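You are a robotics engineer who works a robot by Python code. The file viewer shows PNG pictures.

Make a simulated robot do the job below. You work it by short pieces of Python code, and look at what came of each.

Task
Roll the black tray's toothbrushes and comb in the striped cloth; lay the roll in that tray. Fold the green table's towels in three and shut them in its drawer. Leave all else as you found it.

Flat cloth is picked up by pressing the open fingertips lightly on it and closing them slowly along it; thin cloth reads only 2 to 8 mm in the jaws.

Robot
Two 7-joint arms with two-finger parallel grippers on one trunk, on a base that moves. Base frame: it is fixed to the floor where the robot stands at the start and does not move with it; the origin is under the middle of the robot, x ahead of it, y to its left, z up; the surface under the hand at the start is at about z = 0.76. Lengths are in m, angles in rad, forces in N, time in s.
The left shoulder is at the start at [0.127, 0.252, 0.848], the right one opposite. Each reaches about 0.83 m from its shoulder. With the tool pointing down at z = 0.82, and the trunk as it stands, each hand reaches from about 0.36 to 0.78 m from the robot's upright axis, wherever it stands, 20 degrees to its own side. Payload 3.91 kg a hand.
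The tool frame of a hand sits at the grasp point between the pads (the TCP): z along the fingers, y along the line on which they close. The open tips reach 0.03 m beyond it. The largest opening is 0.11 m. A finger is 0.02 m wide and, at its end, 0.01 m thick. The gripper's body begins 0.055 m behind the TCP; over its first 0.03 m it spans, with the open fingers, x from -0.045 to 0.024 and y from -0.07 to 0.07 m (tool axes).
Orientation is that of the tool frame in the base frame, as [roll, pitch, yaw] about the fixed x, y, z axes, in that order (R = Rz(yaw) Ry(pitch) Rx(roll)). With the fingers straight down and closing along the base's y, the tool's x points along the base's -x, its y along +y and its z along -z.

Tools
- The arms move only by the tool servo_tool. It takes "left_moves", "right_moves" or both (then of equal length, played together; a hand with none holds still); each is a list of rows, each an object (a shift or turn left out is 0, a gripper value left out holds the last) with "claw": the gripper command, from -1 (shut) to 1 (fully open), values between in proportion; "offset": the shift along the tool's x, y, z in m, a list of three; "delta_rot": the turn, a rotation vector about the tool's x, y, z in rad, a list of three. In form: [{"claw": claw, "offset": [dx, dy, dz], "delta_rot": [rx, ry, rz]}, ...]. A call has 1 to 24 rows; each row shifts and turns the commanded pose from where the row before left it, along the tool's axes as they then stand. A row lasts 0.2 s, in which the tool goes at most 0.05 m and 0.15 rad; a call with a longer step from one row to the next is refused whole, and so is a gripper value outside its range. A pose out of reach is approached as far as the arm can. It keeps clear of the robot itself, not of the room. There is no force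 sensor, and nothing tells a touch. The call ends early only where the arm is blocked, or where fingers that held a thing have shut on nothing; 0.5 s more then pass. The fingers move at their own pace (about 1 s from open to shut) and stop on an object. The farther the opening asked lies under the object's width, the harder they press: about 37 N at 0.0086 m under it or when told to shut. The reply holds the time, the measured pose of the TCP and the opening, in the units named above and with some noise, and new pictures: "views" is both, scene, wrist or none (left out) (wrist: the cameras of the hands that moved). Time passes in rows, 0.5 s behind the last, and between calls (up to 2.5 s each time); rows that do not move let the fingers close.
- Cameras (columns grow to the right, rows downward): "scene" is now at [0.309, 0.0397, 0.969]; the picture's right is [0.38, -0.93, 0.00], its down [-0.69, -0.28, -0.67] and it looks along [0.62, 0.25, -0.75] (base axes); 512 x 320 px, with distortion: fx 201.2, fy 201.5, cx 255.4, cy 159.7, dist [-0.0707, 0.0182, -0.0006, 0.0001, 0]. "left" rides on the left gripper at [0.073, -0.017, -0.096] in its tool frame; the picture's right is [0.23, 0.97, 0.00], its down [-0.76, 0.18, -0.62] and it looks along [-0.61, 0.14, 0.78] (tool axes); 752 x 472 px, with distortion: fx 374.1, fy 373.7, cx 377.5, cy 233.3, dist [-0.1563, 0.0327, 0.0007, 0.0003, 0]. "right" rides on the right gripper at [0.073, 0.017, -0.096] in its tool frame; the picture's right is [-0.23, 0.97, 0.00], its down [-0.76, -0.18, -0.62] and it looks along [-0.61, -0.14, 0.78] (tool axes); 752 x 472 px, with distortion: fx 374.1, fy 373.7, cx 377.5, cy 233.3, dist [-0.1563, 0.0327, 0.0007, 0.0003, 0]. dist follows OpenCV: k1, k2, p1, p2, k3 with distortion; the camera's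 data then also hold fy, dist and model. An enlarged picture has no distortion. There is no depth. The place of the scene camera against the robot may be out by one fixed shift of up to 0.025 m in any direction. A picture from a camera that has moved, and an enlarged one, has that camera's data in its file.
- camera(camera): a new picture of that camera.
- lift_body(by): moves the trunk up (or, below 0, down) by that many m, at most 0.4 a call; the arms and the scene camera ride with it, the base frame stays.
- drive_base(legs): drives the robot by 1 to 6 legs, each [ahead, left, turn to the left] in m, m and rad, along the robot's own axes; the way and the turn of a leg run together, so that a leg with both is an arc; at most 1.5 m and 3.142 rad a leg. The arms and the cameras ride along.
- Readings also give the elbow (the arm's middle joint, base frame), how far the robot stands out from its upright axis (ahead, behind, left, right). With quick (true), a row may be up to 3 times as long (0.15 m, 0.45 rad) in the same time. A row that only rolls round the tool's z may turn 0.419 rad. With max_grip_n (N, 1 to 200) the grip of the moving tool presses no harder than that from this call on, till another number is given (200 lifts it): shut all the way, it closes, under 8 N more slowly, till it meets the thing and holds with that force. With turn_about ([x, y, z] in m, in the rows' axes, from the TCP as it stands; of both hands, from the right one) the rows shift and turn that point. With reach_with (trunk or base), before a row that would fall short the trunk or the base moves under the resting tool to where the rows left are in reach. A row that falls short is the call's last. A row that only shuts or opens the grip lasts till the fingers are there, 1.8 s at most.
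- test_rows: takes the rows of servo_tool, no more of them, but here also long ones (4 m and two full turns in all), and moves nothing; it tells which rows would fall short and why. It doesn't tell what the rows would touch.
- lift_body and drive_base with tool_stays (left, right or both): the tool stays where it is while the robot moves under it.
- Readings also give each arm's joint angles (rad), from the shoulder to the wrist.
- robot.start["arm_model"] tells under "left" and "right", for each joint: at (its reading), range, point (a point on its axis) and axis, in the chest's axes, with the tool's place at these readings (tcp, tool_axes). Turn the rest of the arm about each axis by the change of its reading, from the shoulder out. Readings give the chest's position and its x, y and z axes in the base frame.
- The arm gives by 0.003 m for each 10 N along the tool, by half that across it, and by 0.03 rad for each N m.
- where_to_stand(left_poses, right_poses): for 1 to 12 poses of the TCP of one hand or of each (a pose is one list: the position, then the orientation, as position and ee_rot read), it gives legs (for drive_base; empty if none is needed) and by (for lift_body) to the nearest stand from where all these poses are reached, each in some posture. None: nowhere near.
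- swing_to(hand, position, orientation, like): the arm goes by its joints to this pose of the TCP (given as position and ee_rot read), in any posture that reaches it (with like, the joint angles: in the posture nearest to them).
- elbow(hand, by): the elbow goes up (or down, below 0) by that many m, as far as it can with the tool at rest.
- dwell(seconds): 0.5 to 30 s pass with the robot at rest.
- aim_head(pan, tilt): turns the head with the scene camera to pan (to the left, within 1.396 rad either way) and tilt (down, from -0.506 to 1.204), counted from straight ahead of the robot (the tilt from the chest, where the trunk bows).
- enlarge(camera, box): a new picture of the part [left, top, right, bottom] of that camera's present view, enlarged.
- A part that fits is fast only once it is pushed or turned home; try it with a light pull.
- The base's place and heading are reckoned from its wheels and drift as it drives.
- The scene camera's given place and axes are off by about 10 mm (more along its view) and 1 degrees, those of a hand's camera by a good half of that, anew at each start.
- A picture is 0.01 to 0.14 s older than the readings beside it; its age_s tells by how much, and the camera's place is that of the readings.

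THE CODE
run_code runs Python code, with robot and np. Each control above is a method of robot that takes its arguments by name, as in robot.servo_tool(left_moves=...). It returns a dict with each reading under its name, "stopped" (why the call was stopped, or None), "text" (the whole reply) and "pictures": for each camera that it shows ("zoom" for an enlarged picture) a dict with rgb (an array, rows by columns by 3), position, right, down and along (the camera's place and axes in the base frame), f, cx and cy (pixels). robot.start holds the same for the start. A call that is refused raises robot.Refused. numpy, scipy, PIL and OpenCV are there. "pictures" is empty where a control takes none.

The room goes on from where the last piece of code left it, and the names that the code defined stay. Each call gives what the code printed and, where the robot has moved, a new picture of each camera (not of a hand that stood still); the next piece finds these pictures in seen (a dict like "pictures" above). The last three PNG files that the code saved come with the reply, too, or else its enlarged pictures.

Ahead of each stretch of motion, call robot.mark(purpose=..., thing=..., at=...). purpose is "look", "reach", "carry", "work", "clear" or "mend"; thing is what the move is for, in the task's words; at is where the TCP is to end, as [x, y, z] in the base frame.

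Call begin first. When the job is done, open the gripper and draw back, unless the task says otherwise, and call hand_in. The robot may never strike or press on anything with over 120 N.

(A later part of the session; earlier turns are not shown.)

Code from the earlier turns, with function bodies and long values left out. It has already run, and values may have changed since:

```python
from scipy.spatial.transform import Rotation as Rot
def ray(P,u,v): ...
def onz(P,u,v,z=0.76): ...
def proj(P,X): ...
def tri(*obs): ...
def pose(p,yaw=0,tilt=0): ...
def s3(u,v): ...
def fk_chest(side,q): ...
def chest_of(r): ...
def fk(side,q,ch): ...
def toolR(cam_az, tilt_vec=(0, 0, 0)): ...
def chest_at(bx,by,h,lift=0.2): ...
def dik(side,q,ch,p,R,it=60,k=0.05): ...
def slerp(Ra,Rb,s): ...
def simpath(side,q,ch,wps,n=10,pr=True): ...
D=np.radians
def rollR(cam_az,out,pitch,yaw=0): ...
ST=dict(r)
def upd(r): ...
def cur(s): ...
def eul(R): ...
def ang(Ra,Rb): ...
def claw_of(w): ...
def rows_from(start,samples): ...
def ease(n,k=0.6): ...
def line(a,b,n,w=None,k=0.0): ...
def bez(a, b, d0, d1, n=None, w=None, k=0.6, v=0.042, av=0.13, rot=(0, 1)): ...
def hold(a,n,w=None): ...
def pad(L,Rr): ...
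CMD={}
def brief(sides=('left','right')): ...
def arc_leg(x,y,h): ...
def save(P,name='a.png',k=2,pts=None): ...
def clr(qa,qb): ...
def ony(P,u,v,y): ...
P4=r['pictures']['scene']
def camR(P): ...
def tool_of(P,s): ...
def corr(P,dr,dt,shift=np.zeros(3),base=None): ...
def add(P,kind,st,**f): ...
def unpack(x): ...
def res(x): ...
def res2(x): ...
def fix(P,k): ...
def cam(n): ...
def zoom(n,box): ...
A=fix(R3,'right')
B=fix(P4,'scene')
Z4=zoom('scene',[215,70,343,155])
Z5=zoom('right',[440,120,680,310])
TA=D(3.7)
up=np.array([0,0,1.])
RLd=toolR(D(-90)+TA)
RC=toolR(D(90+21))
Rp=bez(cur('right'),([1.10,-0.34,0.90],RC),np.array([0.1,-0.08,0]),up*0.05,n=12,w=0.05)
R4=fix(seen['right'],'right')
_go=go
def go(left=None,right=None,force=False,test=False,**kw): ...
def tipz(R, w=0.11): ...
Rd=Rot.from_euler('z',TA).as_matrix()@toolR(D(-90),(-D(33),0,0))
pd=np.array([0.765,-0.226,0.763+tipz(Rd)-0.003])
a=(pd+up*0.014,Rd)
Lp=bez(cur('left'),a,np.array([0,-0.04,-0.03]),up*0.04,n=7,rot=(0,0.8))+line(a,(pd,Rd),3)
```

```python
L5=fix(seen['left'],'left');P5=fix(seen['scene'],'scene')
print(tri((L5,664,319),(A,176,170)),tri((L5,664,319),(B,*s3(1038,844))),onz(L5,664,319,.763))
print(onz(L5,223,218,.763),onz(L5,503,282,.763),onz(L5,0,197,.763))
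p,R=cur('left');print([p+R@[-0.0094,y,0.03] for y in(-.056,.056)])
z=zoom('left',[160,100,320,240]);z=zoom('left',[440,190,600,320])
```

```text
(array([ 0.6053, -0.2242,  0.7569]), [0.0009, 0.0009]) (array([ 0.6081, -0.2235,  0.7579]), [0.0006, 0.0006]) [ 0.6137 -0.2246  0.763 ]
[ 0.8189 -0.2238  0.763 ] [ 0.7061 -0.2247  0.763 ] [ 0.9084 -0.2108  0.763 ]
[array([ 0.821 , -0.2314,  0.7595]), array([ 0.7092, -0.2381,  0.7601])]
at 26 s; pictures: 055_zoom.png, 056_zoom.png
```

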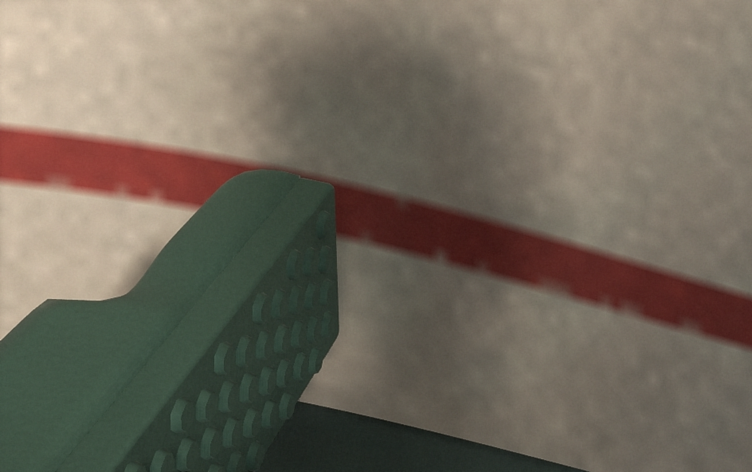

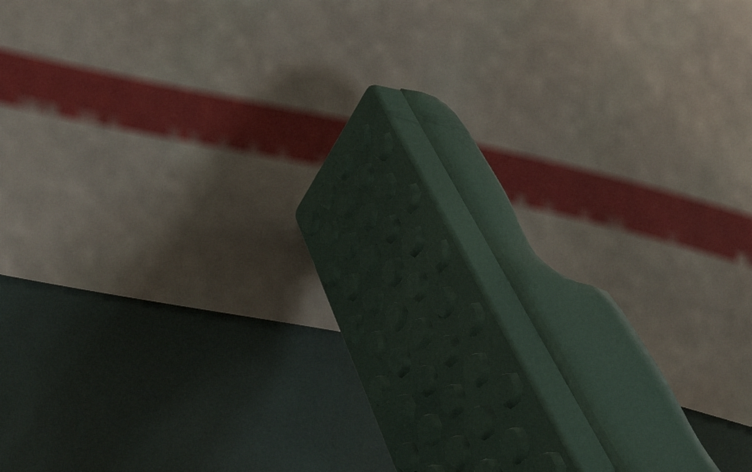

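```python
p1=pd+[0,-0.011,-0.001];p2=pd+[0,-0.012,-0.0055]
go([(p1,Rd,None),(p2,Rd,None)])
print(cur('left')[0]-p2, ST['left_ee_rot'],eul(Rd))
```

```text
t 26.7
  l [ 0.7654 -0.2368  0.7896] z [ 0.03 -0.55 -0.84] open 0.1100 q [ 1.82 -0.24 -1.62  1.52 -1.94  1.01  0.1 ] elb [0.74 0.18 0.95]
[0.0004 0.0012 0.0048] [3.14, -0.58, -1.511] [3.141592653589793, -0.5759586531581287, -1.5062191444711062]
at 27 s; pictures: scene, left
```

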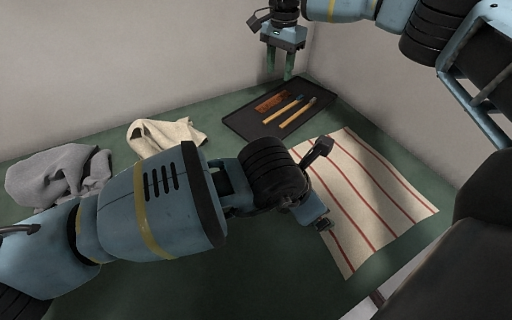

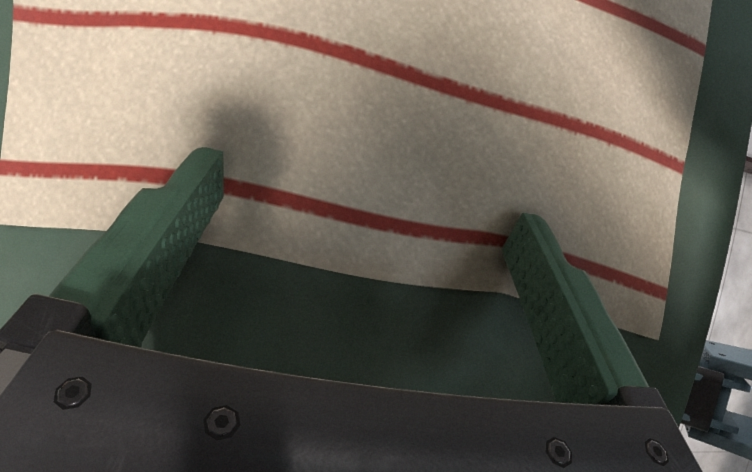

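```python
robot.mark(purpose='work',thing='striped cloth',at=[0.73,0.10,0.788])
c=cur('left');go([(c[0]+[0,0.001,0.0015],c[1],None)]);print(cur('left')[0]-c[0])
```

```text
t 27.2
  l [ 0.7654 -0.2367  0.7896] z [ 0.03 -0.55 -0.84] open 0.1100 q [ 1.82 -0.23 -1.62  1.53 -1.94  1.01  0.1 ] elb [0.74 0.18 0.95]
[0.     0.0001 0.    ]
at 27 s; pictures: scene
```

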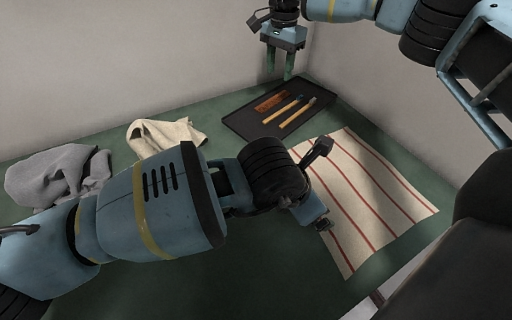

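```python
CMD['left']=(p2+[0,0.001,0.0015],Rd);CMD['right']=cur('right')
def sync(*ss):
    for s in ss or('left','right'): CMD[s]=cur(s)
def go(left=None,right=None,force=False,test=False,quiet=False,**kw):
    if left and right: left,right=pad(left,right)
    S={k:v for k,v in(('left',left),('right',right)) if v}
    st={s:CMD[s] for s in S};n=len(next(iter(S.values())));k=int(np.ceil(n/24))
    t=robot.test_rows(**{s+'_moves':rows_from(st[s],S[s][::-1][::k][::-1]) for s in S})
    ok='fall short' not in t['text']
    if test: print(t['text']);return ok
    if not ok and not force: raise RuntimeError(t['text'])
    r=_go(left,right,start=st,quiet=True,**kw)
    if not quiet:
        print('t',ST['t']);brief(list(S))
        for s in S: print('   lag',s[0],np.round(cur(s)[0]-CMD[s][0],4),'%.3f'%ang(cur(s)[1],CMD[s][1]))
    if r['stopped']:
        print(r['text']);sync(*S);raise RuntimeError('stopped: '+str(r['stopped']))
    return r
c=CMD['left'];e=(c[0]+[-0.036,0.335,0],Rd)
go(line(c,e,13,k=0.7))
r=upd(robot.aim_head(pan=-0.3,tilt=1.05))
```

```text
t 30.2
  l [0.7286 0.0968 0.788 ] z [ 0.04 -0.55 -0.83] open 0.1100 q [ 1.87  0.83 -1.66  2.31 -1.79  0.9  -0.22] elb [0.62 0.49 0.98]
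   lag l [-0.0004 -0.0012  0.0017] 0.015
at 31 s; pictures: scene, left
```

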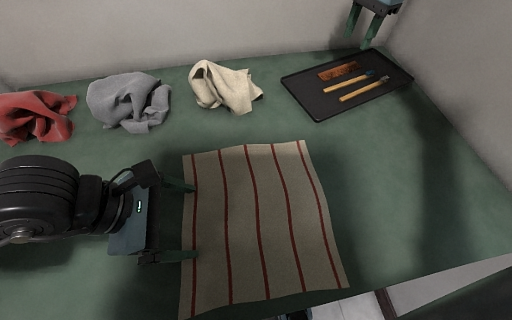

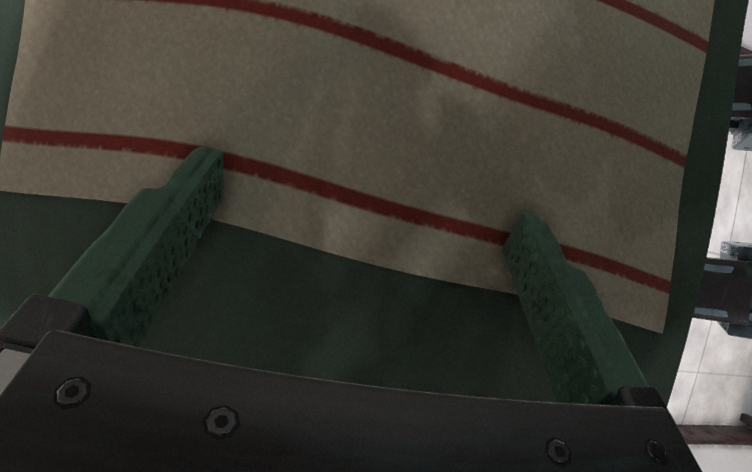

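```python
for n,uv in dict(c_nr=(402,208),c_fr=(452,203),cn_top=(355,3),cf_top=(417,0),w0=(200,6),bl=(345,213)).items(): print(n,onz(R4,*uv,0.769))
print(tri((R4,402,208),(fix(P4,'scene'),215+299/4,70+92/4)),tri((R4,402,208),(Z4,299,92)),tri((R4,201,7),(Z4,256,214),(Z5,220,175)))
robot.mark(purpose='clear',thing='striped cloth',at=[0.78,0.19,0.89])
c=CMD['left']
go(bez(c,([0.78,0.19,0.89],Rot.from_euler('z',TA).as_matrix()@toolR(D(-90),(-D(15),0,0))),up*0.05,np.array([0,-0.03,-0.02]),n=6))
P6=cam('scene');save(P6,k=3)
Z7=zoom('right',[180,0,540,240])
```

```text
c_nr [ 1.1275 -0.4207  0.769 ]
c_fr [ 1.1626 -0.4113  0.769 ]
cn_top [ 1.0799 -0.2914  0.769 ]
cf_top [ 1.1125 -0.2853  0.769 ]
w0 [ 0.9941 -0.3003  0.769 ]
bl [ 1.0867 -0.4309  0.769 ]
(array([ 1.1262, -0.4113,  0.7781]), [0.0027, 0.0027]) (array([ 1.1268, -0.4166,  0.7735]), [0.0009, 0.0009]) (array([ 0.9968, -0.2992,  0.7732]), [0.001, 0.0008, 0.0014])
t 33.1
  l [0.7794 0.1904 0.8903] z [ 0.02 -0.26 -0.96] open 0.1100 q [ 2.19  0.89 -1.56  2.18 -1.42  1.34 -0.39] elb [0.62 0.5  1.06]
   lag l [-0.0006  0.0004  0.0003] 0.009
at 33 s; pictures: scene, left, a.png
```

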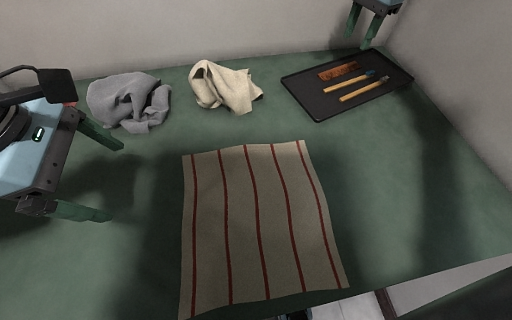

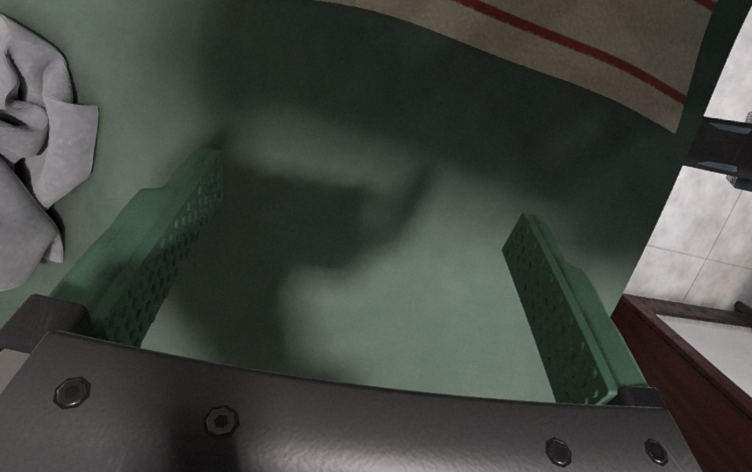

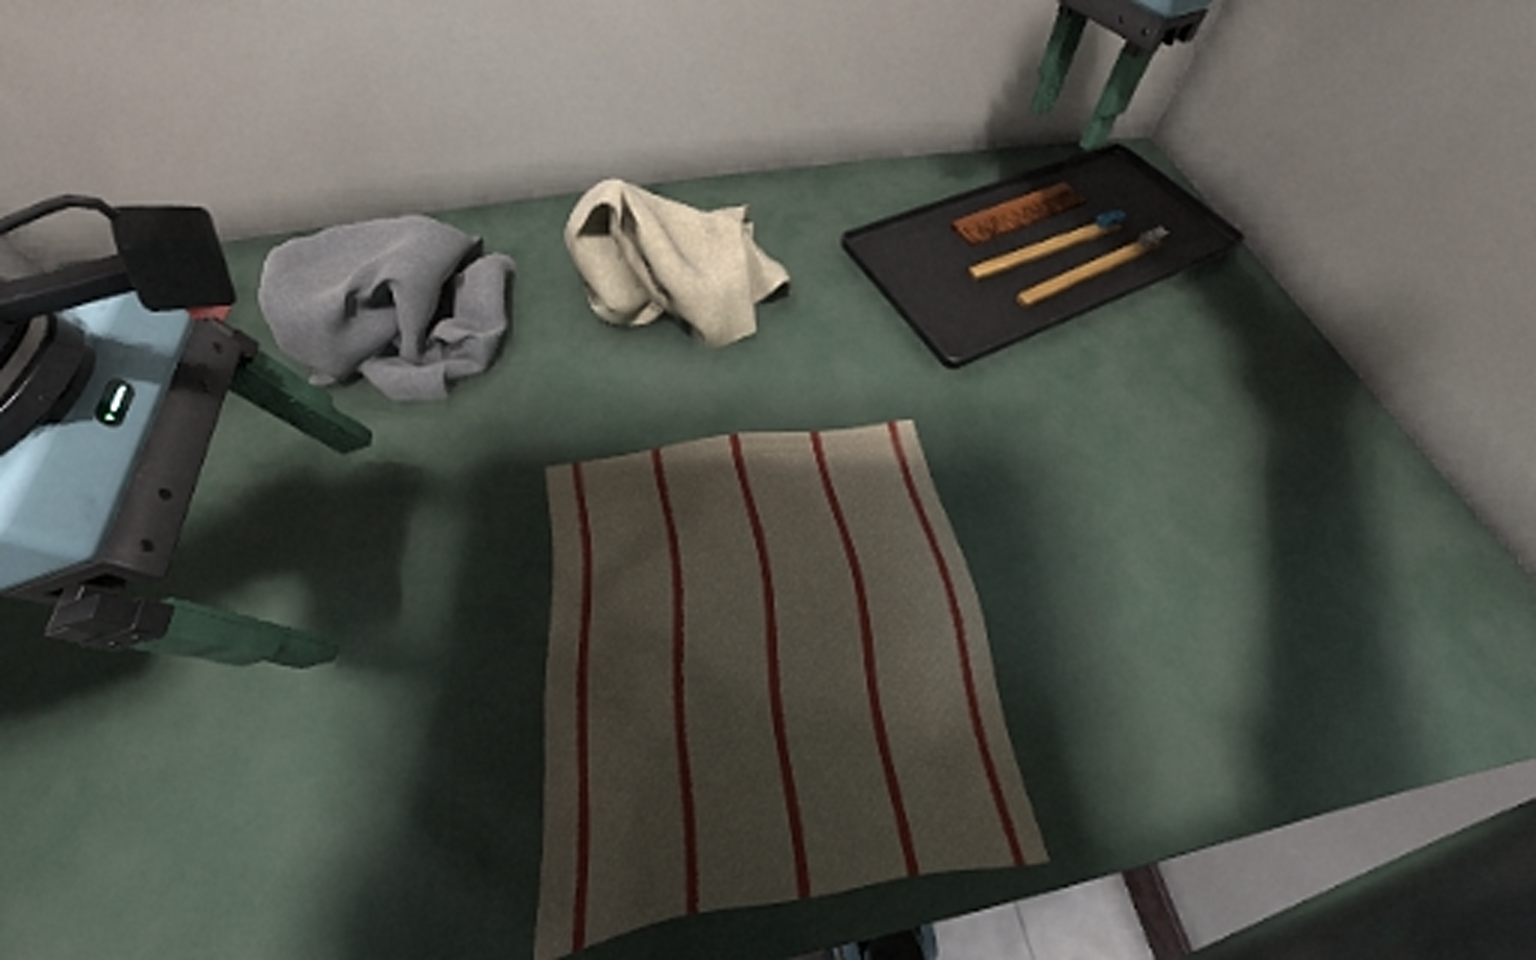

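```python
for n,uv in dict(fl=(546,466),fm=(735,434),fr=(912,419),nr=(1049,862),nm=(805,897),s2=(657,449),s4=(815,432)).items(): print(n,onz(P6,*s3(*uv),0.762))
pc=np.array([1.118,-0.346,0.7945])
robot.mark(purpose='reach',thing='comb',at=list(pc))
a=(pc+up*0.012,RC)
go(right=bez(CMD['right'],a,np.array([0.01,-0.003,-0.02]),up*0.04,n=5,w=0.056)+line(a,(pc,RC),3))
```

```text
fl [0.8794 0.1114 0.762 ]
fm [ 0.8907 -0.0322  0.762 ]
fr [ 0.8882 -0.1717  0.762 ]
nr [ 0.5845 -0.1767  0.762 ]
nm [ 0.5877 -0.039   0.762 ]
s2 [0.8843 0.0279 0.762 ]
s4 [ 0.8851 -0.0937  0.762 ]
t 35.0
  r [ 1.1182 -0.3461  0.7977] z [ 0.01  0.   -1.  ] open 0.0561 q [ 2.08  0.65 -1.7   0.75 -1.48  1.41 -1.68] elb [ 0.82 -0.4   1.03]
   lag r [ 0.0002 -0.0001  0.0032] 0.007
at 35 s; pictures: scene, right
```

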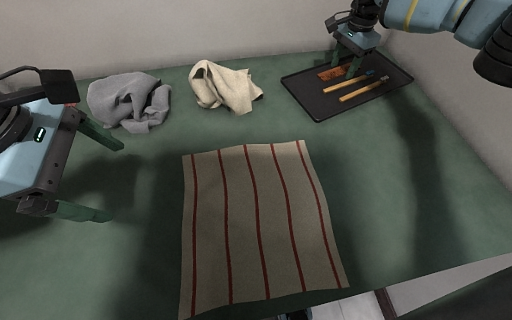

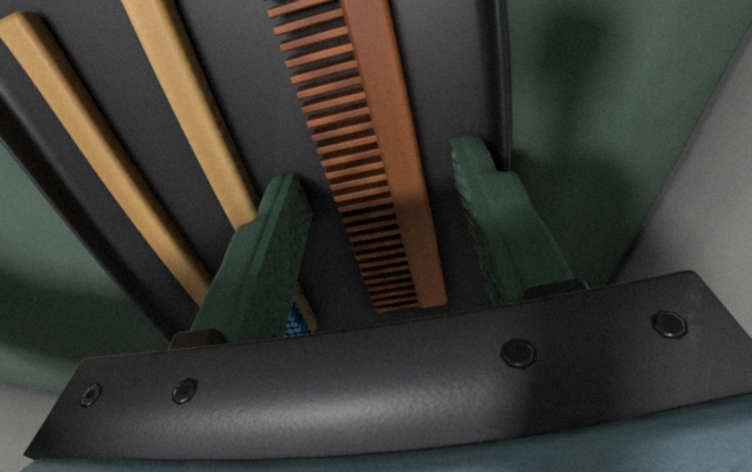

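```python
pc=np.array([1.118,-0.346,0.7982])
go(right=[(pc,RC,None),(pc,RC,0.0)],max_grip_n=15)
robot.mark(purpose='carry',thing='comb',at=[0.793,-0.031,0.795])
RP=toolR(D(92))
a=([0.793,-0.031,0.812],RP)
go(right=bez(CMD['right'],a,up*0.14,up*0.14))
```

```text
t 36.8
  r [ 1.1186 -0.3464  0.7987] z [ 0. -0. -1.] open 0.0332 q [ 2.08  0.65 -1.7   0.75 -1.48  1.42 -1.68] elb [ 0.82 -0.39  1.03]
   lag r [ 0.0006 -0.0004  0.0005] 0.004
t 40.6
  r [ 0.7926 -0.0315  0.8101] z [ 0.  0. -1.] open 0.0332 q [ 2.2   0.44 -1.82  2.09 -1.64  1.35  0.21] elb [ 0.84 -0.33  1.07]
   lag r [-0.0004 -0.0005 -0.0019] 0.005
at 41 s; pictures: scene, right
```

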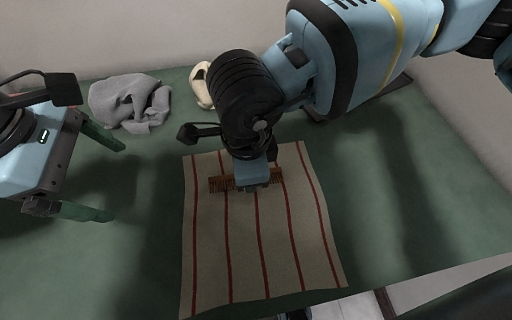

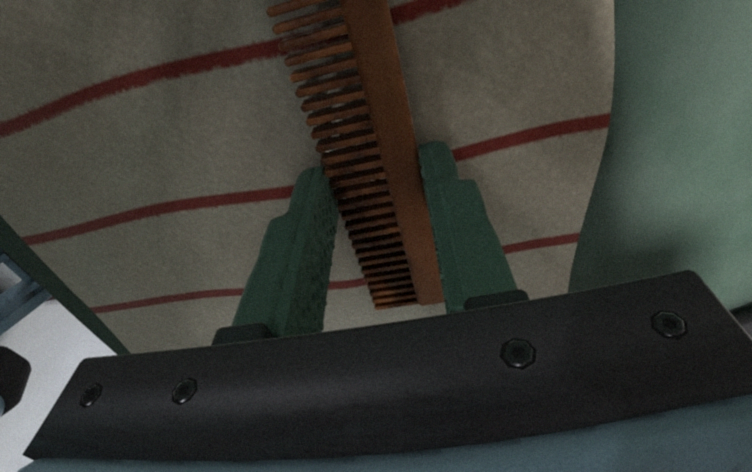

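```python
rr=robot.camera(camera='right');print(rr['text'])
sync('right')
go(right=line(CMD['right'],([0.793,-0.031,0.793],RP),3))
```

```text
taken
t 41.6
  r [ 0.7933 -0.0316  0.7941] z [ 0.  0. -1.] open 0.0332 q [ 2.17  0.44 -1.84  2.08 -1.68  1.33  0.21] elb [ 0.84 -0.33  1.06]
   lag r [ 0.0003 -0.0006  0.0011] 0.005
at 42 s; pictures: scene, right
```

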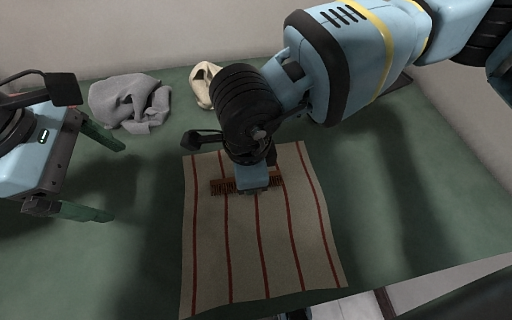

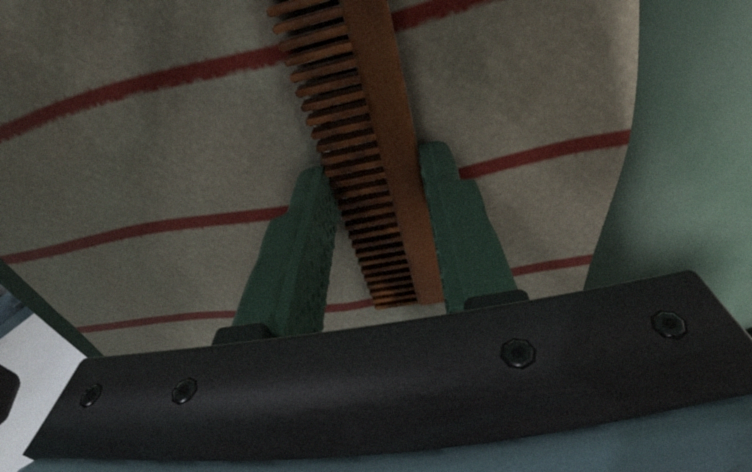

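```python
CMD['right']=(CMD['right'][0]+[0.0004,0.0005,0.0019],RP)
b0=onz(R4,287,0,0.774);b1=onz(R4,334,185,0.774);w0=onz(R4,201,7,0.774);w1=onz(R4,274,180,0.774)
print(b0,b1,w0,w1,[np.degrees(np.arctan2(*(v-u)[[0,1]]*[1,-1])) for u,v in((b0,b1),(w0,w1))])
db=(b1-b0)/np.linalg.norm(b1-b0);dw=(w1-w0)/np.linalg.norm(w1-w0)
pb=b0+db*((np.array([1.061,-0.350,0.774])-b0)@db);pw=w0+dw*((np.array([1.027,-0.381,0.774])-w0)@dw);print(pb,pw)
robot.mark(purpose='clear',thing='comb',at=[0.793,-0.031,0.83])
c=(np.array([0.793,-0.031,0.7935]),RP)
go(right=[(c[0],RP,None),(c[0],RP,0.046)],quiet=True)
RB=toolR(D(90+18.5));pb[2]=0.7975
robot.mark(purpose='reach',thing='blue toothbrush',at=list(pb))
a=(pb+up*0.022,RB)
S=bez(CMD['right'],a,up*0.13,up*0.12);S=[(p,R,0.034 if i>3 else None) for i,(p,R,w) in enumerate(S)]
go(right=S)
```

```text
[ 1.0443 -0.2932  0.774 ] [ 1.0774 -0.4049  0.774 ] [ 0.9968 -0.3001  0.774 ] [ 1.0362 -0.4061  0.774 ] [np.float64(16.54310509710395), np.float64(20.390526136965075)]
[ 1.0611 -0.35    0.774 ] [ 1.0268 -0.3811  0.774 ]
t 45.9
  r [ 1.0607 -0.351   0.8189] z [-0. -0. -1.] open 0.0341 q [ 2.17  0.88 -1.79  1.21 -1.48  1.4  -1.41] elb [ 0.78 -0.46  1.06]
   lag r [-0.0004 -0.001  -0.0006] 0.002
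at 46 s; pictures: scene, right
```

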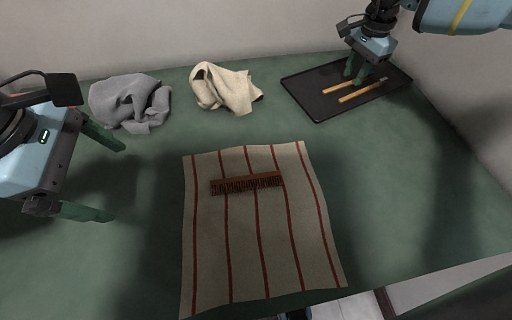

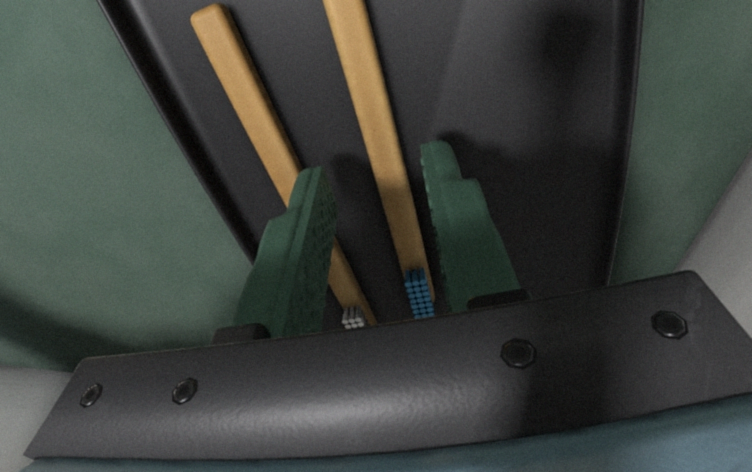

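```python
P7=fix(seen['scene'],'scene');R5=fix(seen['right'],'right')
print([onz(P7,*uv,0.767) for uv in((210,181),(280,171),(212,194),(283,184))])
print(onz(R5,344,0,0.775),onz(R5,409,260,0.775),onz(R5,208,14,0.775),onz(R5,349,300,0.775))
RB=toolR(D(90+17.5));pb=np.array([1.061,-0.350,0.7980])
go(right=line(CMD['right'],(pb,RB),3,k=0.5)+[(pb,RB,None),(pb,RB,0.0)],max_grip_n=15)
if ST['right_opening']>0.008:
    robot.mark(purpose='carry',thing='blue toothbrush',at=[0.801,-0.031,0.80])
    a=([0.801,-0.031,0.808],RP)
    go(right=bez(CMD['right'],a,up*0.13,up*0.13)+line(a,([0.801,-0.031,0.8],RP),2))
```

```text
[array([0.8067, 0.0487, 0.767 ]), array([ 0.8119, -0.1005,  0.767 ]), array([0.7776, 0.0452, 0.767 ]), array([ 0.7815, -0.1011,  0.767 ])]
[ 1.0436 -0.2933  0.775 ] [ 1.0804 -0.4057  0.775 ] [ 0.9972 -0.2996  0.775 ] [ 1.0517 -0.4387  0.775 ]
t 48.7
  r [ 1.0609 -0.3508  0.7975] z [-0. -0. -1.] open 0.0123 q [ 2.13  0.88 -1.79  1.2  -1.49  1.36 -1.4 ] elb [ 0.78 -0.46  1.05]
   lag r [-0.0001 -0.0008 -0.0005] 0.003
t 52.5
  r [ 0.8009 -0.0311  0.8018] z [ 0. -0. -1.] open 0.0123 q [ 2.18  0.44 -1.83  2.06 -1.66  1.34  0.19] elb [ 0.84 -0.33  1.06]
   lag r [-0.0001 -0.0001  0.0018] 0.003
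at 53 s; pictures: scene, right
```

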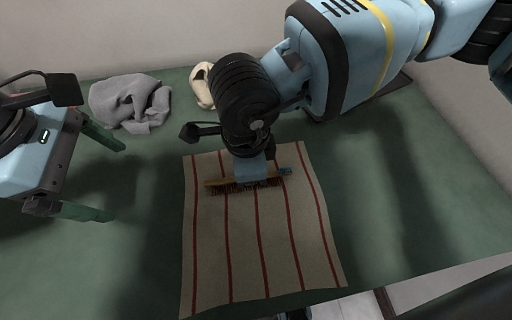

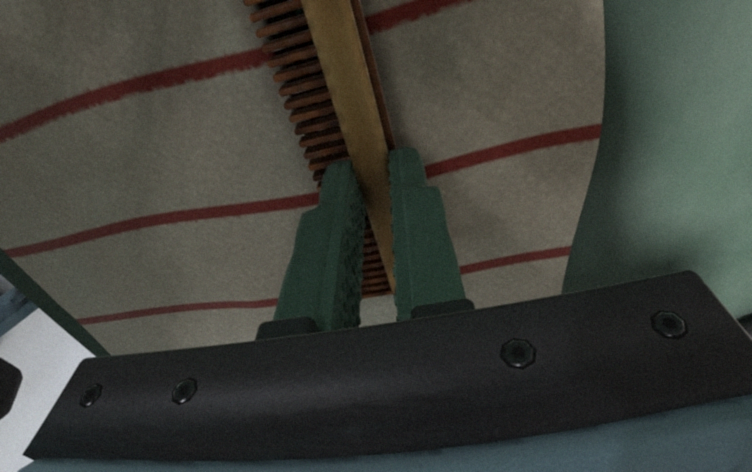

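```python
robot.mark(purpose='clear',thing='blue toothbrush',at=[0.801,-0.031,0.83])
c=np.array([0.801,-0.031,0.802]);go(right=[(c,RP,None),(c,RP,0.022)],quiet=True)
RW=toolR(D(90+21));pw=np.array([1.0285,-0.381,0.7982])
robot.mark(purpose='reach',thing='white toothbrush',at=list(pw))
a=(pw+up*0.014,RW)
S=bez(CMD['right'],a,up*0.13,up*0.12);S=[(p,R,0.034 if i>3 else None) for i,(p,R,w) in enumerate(S)]
go(right=S+line(a,(pw,RW),3,k=0.5))
P8=cam('scene')
```

```text
t 57.5
  r [ 1.0282 -0.3813  0.7976] z [ 0.  0. -1.] open 0.0341 q [ 2.15  1.02 -1.81  1.35 -1.52  1.35 -1.44] elb [ 0.75 -0.5   1.05]
   lag r [-0.0003 -0.0003 -0.0006] 0.001
at 57 s; pictures: scene, right
```

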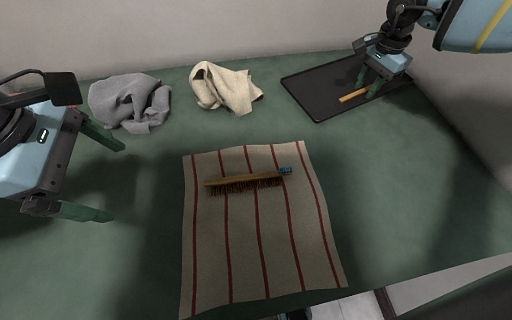

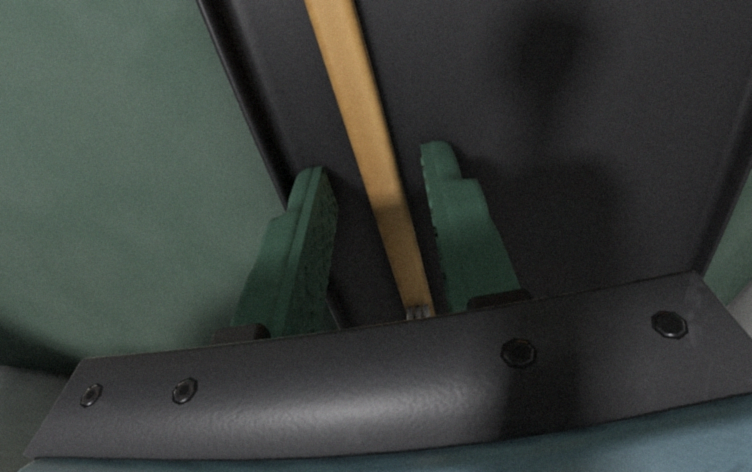

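```python
Z8=zoom('scene',[190,140,318,220])
go(right=[(pw,RW,0.0)],max_grip_n=15)
if ST['right_opening']>0.008:
    robot.mark(purpose='carry',thing='white toothbrush',at=[0.785,-0.029,0.809])
    a=([0.785,-0.029,0.817],RP)
    go(right=bez(CMD['right'],a,up*0.13,up*0.13)+line(a,([0.785,-0.029,0.809],RP),2))
```

```text
t 59.1
  r [ 1.0283 -0.3812  0.7977] z [ 0.  0. -1.] open 0.0123 q [ 2.15  1.02 -1.81  1.35 -1.52  1.35 -1.44] elb [ 0.75 -0.5   1.05]
   lag r [-0.0002 -0.0002 -0.0005] 0.001
t 63.1
  r [ 0.7843 -0.0291  0.809 ] z [ 0.  0. -1.] open 0.0121 q [ 2.2   0.43 -1.83  2.11 -1.64  1.34  0.24] elb [ 0.84 -0.32  1.07]
   lag r [-0.0007 -0.0001  0.    ] 0.004
at 63 s; pictures: scene, right, 100_zoom.png
```

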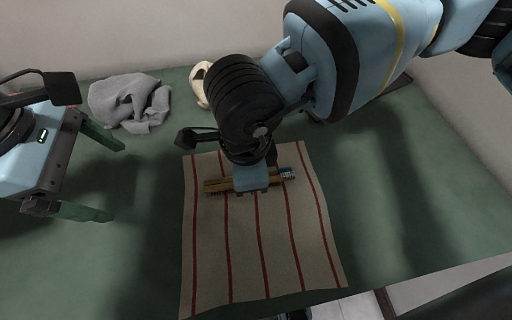

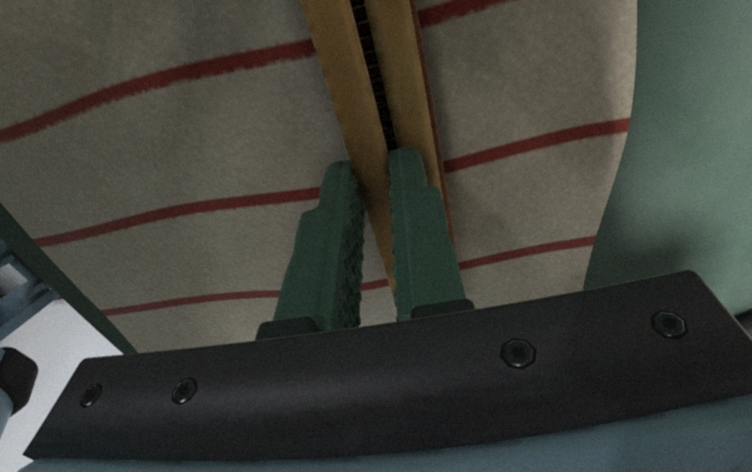

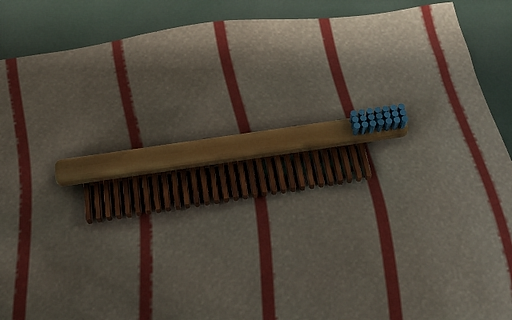

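```python
robot.mark(purpose='clear',thing='white toothbrush',at=[0.83,-0.15,0.89])
c=CMD['right']
go(right=[(c[0],RP,0.019)],quiet=True)
go(right=bez(CMD['right'],([0.86,-0.15,0.88],rollR(D(90),D(15),0,D(2))),up*0.06,np.array([-0.02,0.03,0]),w=None,rot=(0.3,1)))
Z8=zoom('scene',[170,125,330,225])
for bx in (0.30,0.33,0.36):
    ch=chest_at(bx,-0.04,D(2));print('bx',bx)
    simpath('right',ST['right_joint angles'],ch,[([0.865,-0.11,0.79],rollR(D(90),D(15),0))]+[([0.79-0.03*np.sin(D(-a)),-0.105,0.795],rollR(D(90),D(18),D(a))) for a in (-45,0,45)])
```

```text
t 65.5
  r [ 0.859  -0.1504  0.8797] z [-0.01  0.26 -0.97] open 0.0191 q [ 2.27  0.98 -1.72  2.15 -1.45  1.25 -0.3 ] elb [ 0.76 -0.49  1.08]
   lag r [-0.001  -0.0004 -0.0003] 0.005
bx 0.3
r [ 0.865 -0.11   0.79 ] q [ 2.06  0.5  -1.69  1.54 -1.51  1.18 -0.53] err 0.000 elb [ 0.7  -0.41  1.02] y -0.53..-0.41
r [ 0.769 -0.105  0.795] q [ 1.92  0.68 -1.83  2.32 -2.82  1.26  0.24] err 0.000 elb [ 0.66 -0.47  0.98] y -0.47..-0.42
r [ 0.79  -0.105  0.795] q [ 2.03  0.62 -1.66  1.87 -1.61  1.15 -0.3 ] err 0.000 elb [ 0.68 -0.45  1.02] y -0.47..-0.45
r [ 0.811 -0.105  0.795] q [ 1.93  0.33 -1.6   1.07 -0.93  1.7  -0.67] err 0.000 elb [ 0.71 -0.36  0.98] y -0.44..-0.36
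bx 0.33
r [ 0.865 -0.11   0.79 ] q [ 2.07  0.55 -1.7   1.67 -1.55  1.17 -0.43] err 0.000 elb [ 0.72 -0.43  1.03] y -0.53..-0.43
r [ 0.769 -0.105  0.795] q [ 1.91  0.67 -1.86  2.4  -2.84  1.35  0.29] err 0.005 elb [ 0.69 -0.46  0.98] y -0.47..-0.44
r [ 0.79  -0.105  0.795] q [ 2.02  0.65 -1.67  1.98 -1.66  1.15 -0.21] err 0.000 elb [ 0.7  -0.46  1.02] y -0.47..-0.46
r [ 0.811 -0.105  0.795] q [ 1.91  0.41 -1.59  1.26 -0.94  1.63 -0.58] err 0.000 elb [ 0.73 -0.38  0.98] y -0.45..-0.38
bx 0.36
r [ 0.865 -0.11   0.79 ] q [ 2.07  0.59 -1.71  1.8  -1.59  1.16 -0.33] err 0.000 elb [ 0.74 -0.44  1.03] y -0.53..-0.44
r [ 0.769 -0.105  0.795] q [ 1.99  0.61 -1.99  2.48 -2.84  1.42  0.44] err 0.012 elb [ 0.74 -0.45  1.  ] y -0.46..-0.45
r [ 0.79  -0.105  0.795] q [ 2.08  0.67 -1.75  2.09 -1.69  1.09 -0.1 ] err 0.000 elb [ 0.73 -0.46  1.03] y -0.47..-0.45
r [ 0.811 -0.105  0.795] q [ 1.93  0.47 -1.64  1.42 -0.91  1.54 -0.53] err 0.000 elb [ 0.75 -0.4   0.99] y -0.46..-0.40
at 66 s; pictures: scene, right, 110_zoom.png
```

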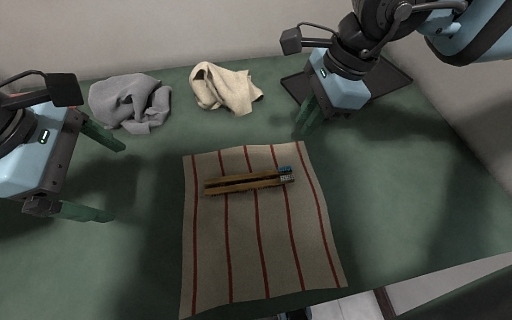

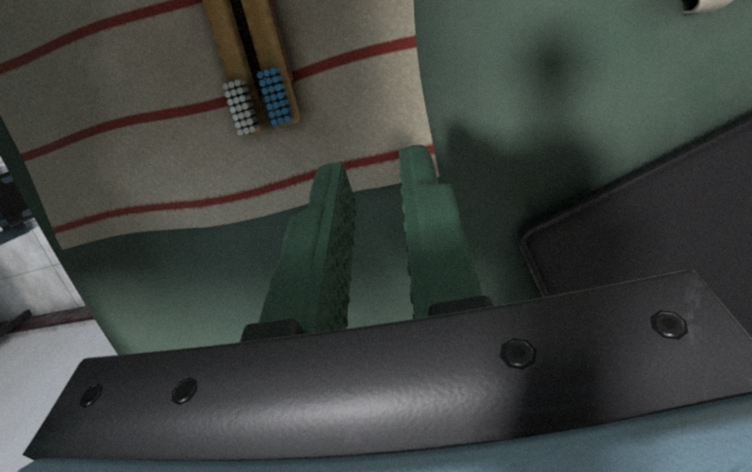

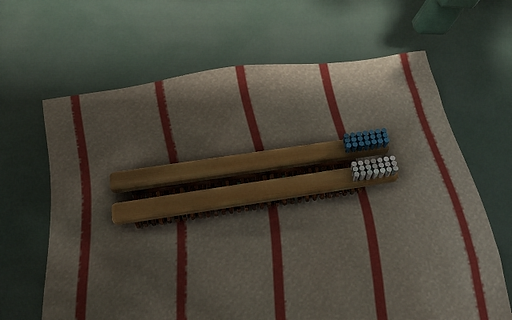

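```python
robot.mark(purpose='reach',thing='striped cloth',at=[0.865,-0.11,0.79])
r=upd(robot.drive_base(legs=[arc_leg(0.30,-0.035,D(2))],tool_stays='both'));print(r['stopped'],ST['robot x, y, heading']);brief()
r=upd(robot.aim_head(pan=0.0,tilt=1.0));sync();brief()
P9=cam('scene');save(P9,k=3)
```

```text
None [0.2975, -0.0331, 0.031]
  l [0.7802 0.1908 0.8896] z [ 0.02 -0.26 -0.97] open 0.1100 q [ 2.15  0.94 -1.55  1.95 -1.42  1.37 -0.54] elb [0.58 0.48 1.06]
  r [ 0.8605 -0.1496  0.879 ] z [-0.01  0.25 -0.97] open 0.0191 q [ 2.22  0.62 -1.68  1.61 -1.35  1.3  -0.61] elb [ 0.68 -0.44  1.08]
  l [0.7801 0.1905 0.8896] z [ 0.02 -0.26 -0.97] open 0.1100 q [ 2.15  0.94 -1.55  1.95 -1.42  1.37 -0.54] elb [0.58 0.48 1.06]
  r [ 0.8605 -0.1499  0.879 ] z [-0.01  0.25 -0.97] open 0.0191 q [ 2.22  0.62 -1.68  1.61 -1.35  1.3  -0.61] elb [ 0.68 -0.44  1.08]
at 69 s; pictures: scene, a.png
```

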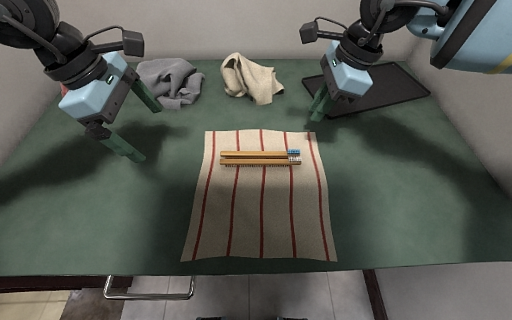

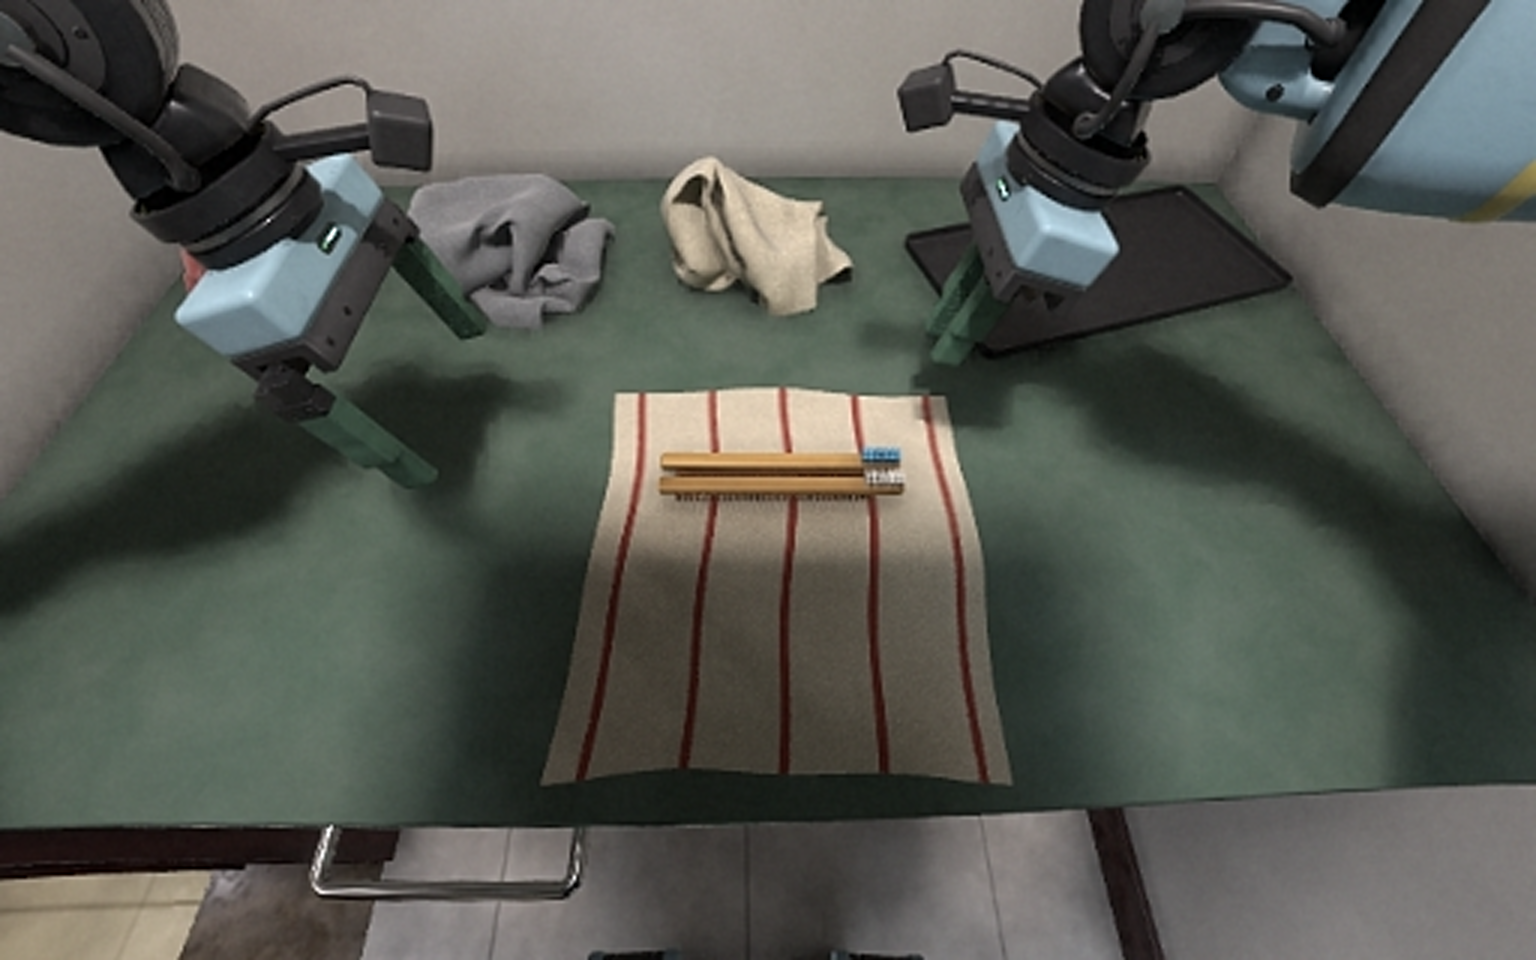

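```python
for n,uv in dict(fl=(615,393),e1=(690,394),fm=(783,387),e2=(880,396),fr=(945,396),nl=(541,785),nr=(1013,785)).items(): print(n,onz(P9,*s3(*uv),0.762))
for n,uv in dict(bl=(662,460),br=(860,460),wl=(662,484),wr=(905,485)).items(): print(n,onz(P9,*s3(*uv),0.776))
YAW=D(2);OUT=D(14)
def handR(s,pitch=0,out=None,yaw=None):
    out=OUT if out is None else out;yaw=YAW if yaw is None else yaw
    return rollR(D(90),out,pitch,yaw) if s=='right' else rollR(D(-90),-out,pitch,yaw)
def tcp_for(tip,R): return np.array(tip,float)-R[:,2]*0.03
eL=onz(P9,*s3(690,394),0.762);eR=onz(P9,*s3(880,396),0.762)
TIP={'left':np.array([eL[0]-0.024,0.048,0.0]),'right':np.array([eR[0]-0.024,-0.112,0.0])}
robot.mark(purpose='reach',thing='far edge of the striped cloth',at=[0.862,-0.117,0.79])
S={}
for s in TIP:
    R=handR(s);p=tcp_for(TIP[s],R);p[2]=0.774+tipz(R,0.036)
    S[s]=bez(CMD[s],(p,R),np.array([0.01,0,-0.01]),up*0.05,n=7,w=0.036)
go(**S)
```

```text
fl [0.8804 0.1127 0.762 ]
e1 [0.882 0.048 0.762]
fm [ 0.8934 -0.0315  0.762 ]
e2 [ 0.8873 -0.1151  0.762 ]
fr [ 0.8902 -0.1717  0.762 ]
nl [0.5752 0.1056 0.762 ]
nr [ 0.5858 -0.1774  0.762 ]
bl [0.8031 0.0597 0.776 ]
br [ 0.8098 -0.0922  0.776 ]
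wl [0.7814 0.0568 0.776 ]
wr [ 0.7884 -0.1251  0.776 ]
t 71.3
  l [0.8575 0.0557 0.805 ] z [ 0.01 -0.24 -0.97] open 0.0365 q [ 2.03  0.45 -1.62  1.51 -1.54  1.25 -0.53] elb [0.67 0.35 1.02]
  r [ 0.8638 -0.1189  0.8053] z [-0.01  0.25 -0.97] open 0.0363 q [ 2.1   0.52 -1.73  1.55 -1.46  1.18 -0.59] elb [ 0.69 -0.41  1.04]
   lag l [-0.0002  0.0004 -0.0004] 0.004
   lag r [ 0.0003  0.0004 -0.0001] 0.007
at 71 s; pictures: scene, right, left
```

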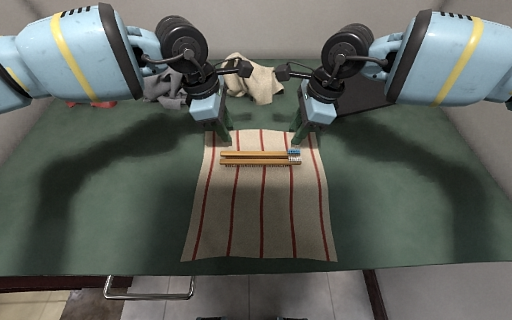

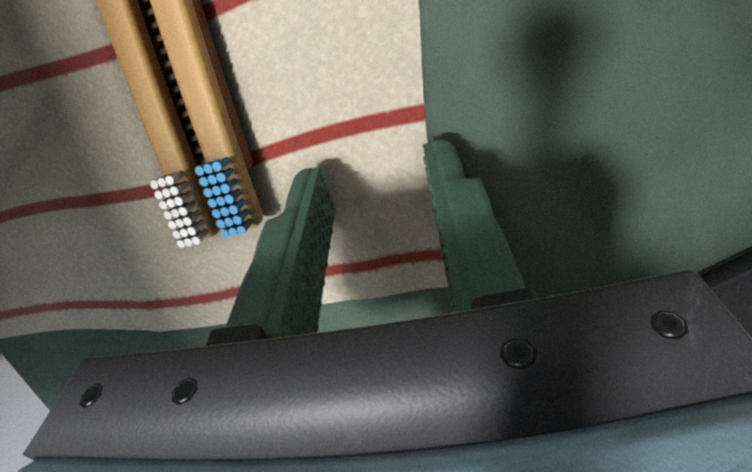

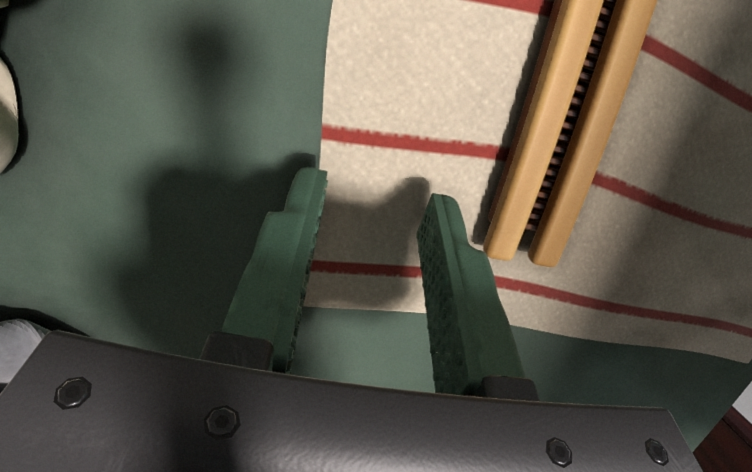

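```python
Rr=fix(seen['right'],'right');Ll=fix(seen['left'],'left')
eR=onz(Rr,427,138,0.763);eL=onz(Ll,319,165,0.760);print(eR,eL)
S={}
for s,e,z in(('left',eL,0.757),('right',eR,0.760)):
    R=handR(s);p=CMD[s][0].copy();p[0]=e[0]-0.025;p[2]=z+tipz(R,0.036)
    q=p.copy();q[2]+=0.007
    S[s]=[(q,R,None)]+line((q,R),(p,R),2)
go(**S)
for s in S: print(s,'tip z',cur(s)[0][2]-tipz(cur(s)[1],0.036))
```

```text
[ 0.8837 -0.1032  0.763 ] [0.8813 0.0434 0.76  ]
t 72.3
  l [0.8562 0.055  0.7886] z [ 0.01 -0.24 -0.97] open 0.0365 q [ 2.    0.45 -1.63  1.5  -1.56  1.23 -0.53] elb [0.67 0.35 1.02]
  r [ 0.8586 -0.1195  0.7959] z [-0.    0.25 -0.97] open 0.0361 q [ 2.09  0.53 -1.74  1.56 -1.48  1.17 -0.58] elb [ 0.69 -0.42  1.04]
   lag l [-0.0001 -0.0003  0.0002] 0.004
   lag r [-0.0001 -0.0002  0.0045] 0.009
left tip z 0.7571738984628371
right tip z 0.7643432418996713
at 72 s; pictures: scene, right, left
```

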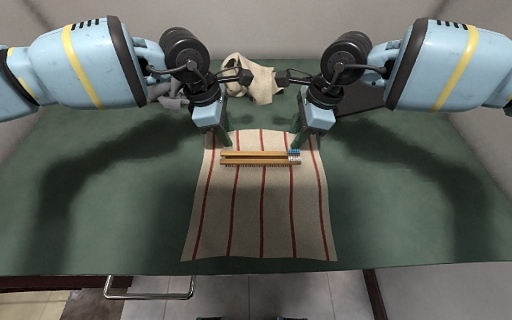

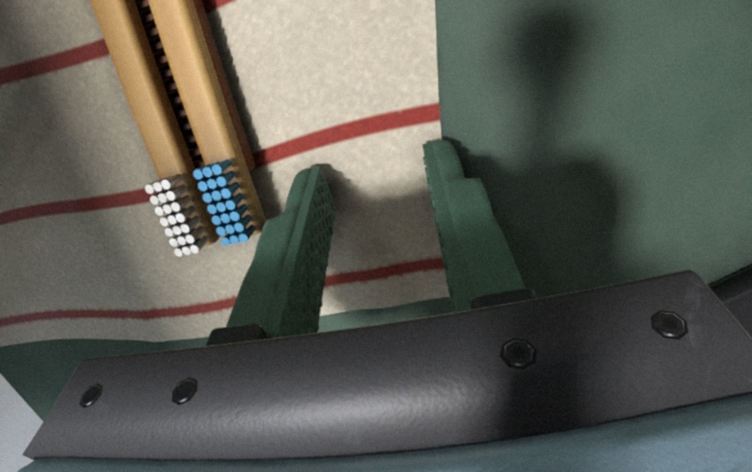

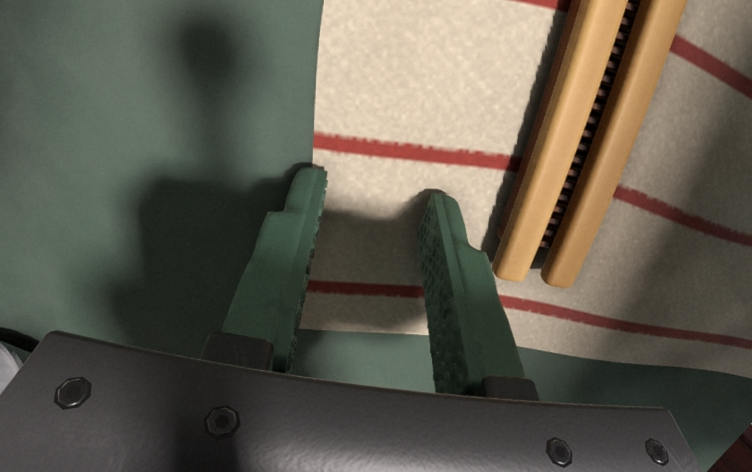

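```python
robot.mark(purpose='work',thing='far edge of the striped cloth',at=list(CMD['right'][0]))
S={}
for s,dz in(('left',-0.0025),('right',0.0022)):
    p,R=CMD[s];p=p+up*dz
    S[s]=[(p,R,None)]+[(p,R,w) for w in(0.030,0.024,0.018,0.012,0.0)]+[(p,R,0.0)]
go(**S,max_grip_n=200)
for s in S: print(s,'tip z',cur(s)[0][2]-tipz(cur(s)[1],0.0))
```

```text
t 79.3
  l [0.8566 0.0548 0.7885] z [ 0.01 -0.24 -0.97] open 0.0022 q [ 2.    0.44 -1.63  1.5  -1.56  1.23 -0.53] elb [0.67 0.35 1.02]
  r [ 0.859 -0.119  0.796] z [-0.    0.24 -0.97] open 0.0015 q [ 2.09  0.53 -1.74  1.56 -1.48  1.17 -0.57] elb [ 0.69 -0.42  1.04]
   lag l [ 0.0003 -0.0005  0.0026] 0.004
   lag r [0.0003 0.0003 0.0024] 0.004
left tip z 0.7571169218644486
right tip z 0.764586335774112
at 79 s; pictures: scene, right, left
```

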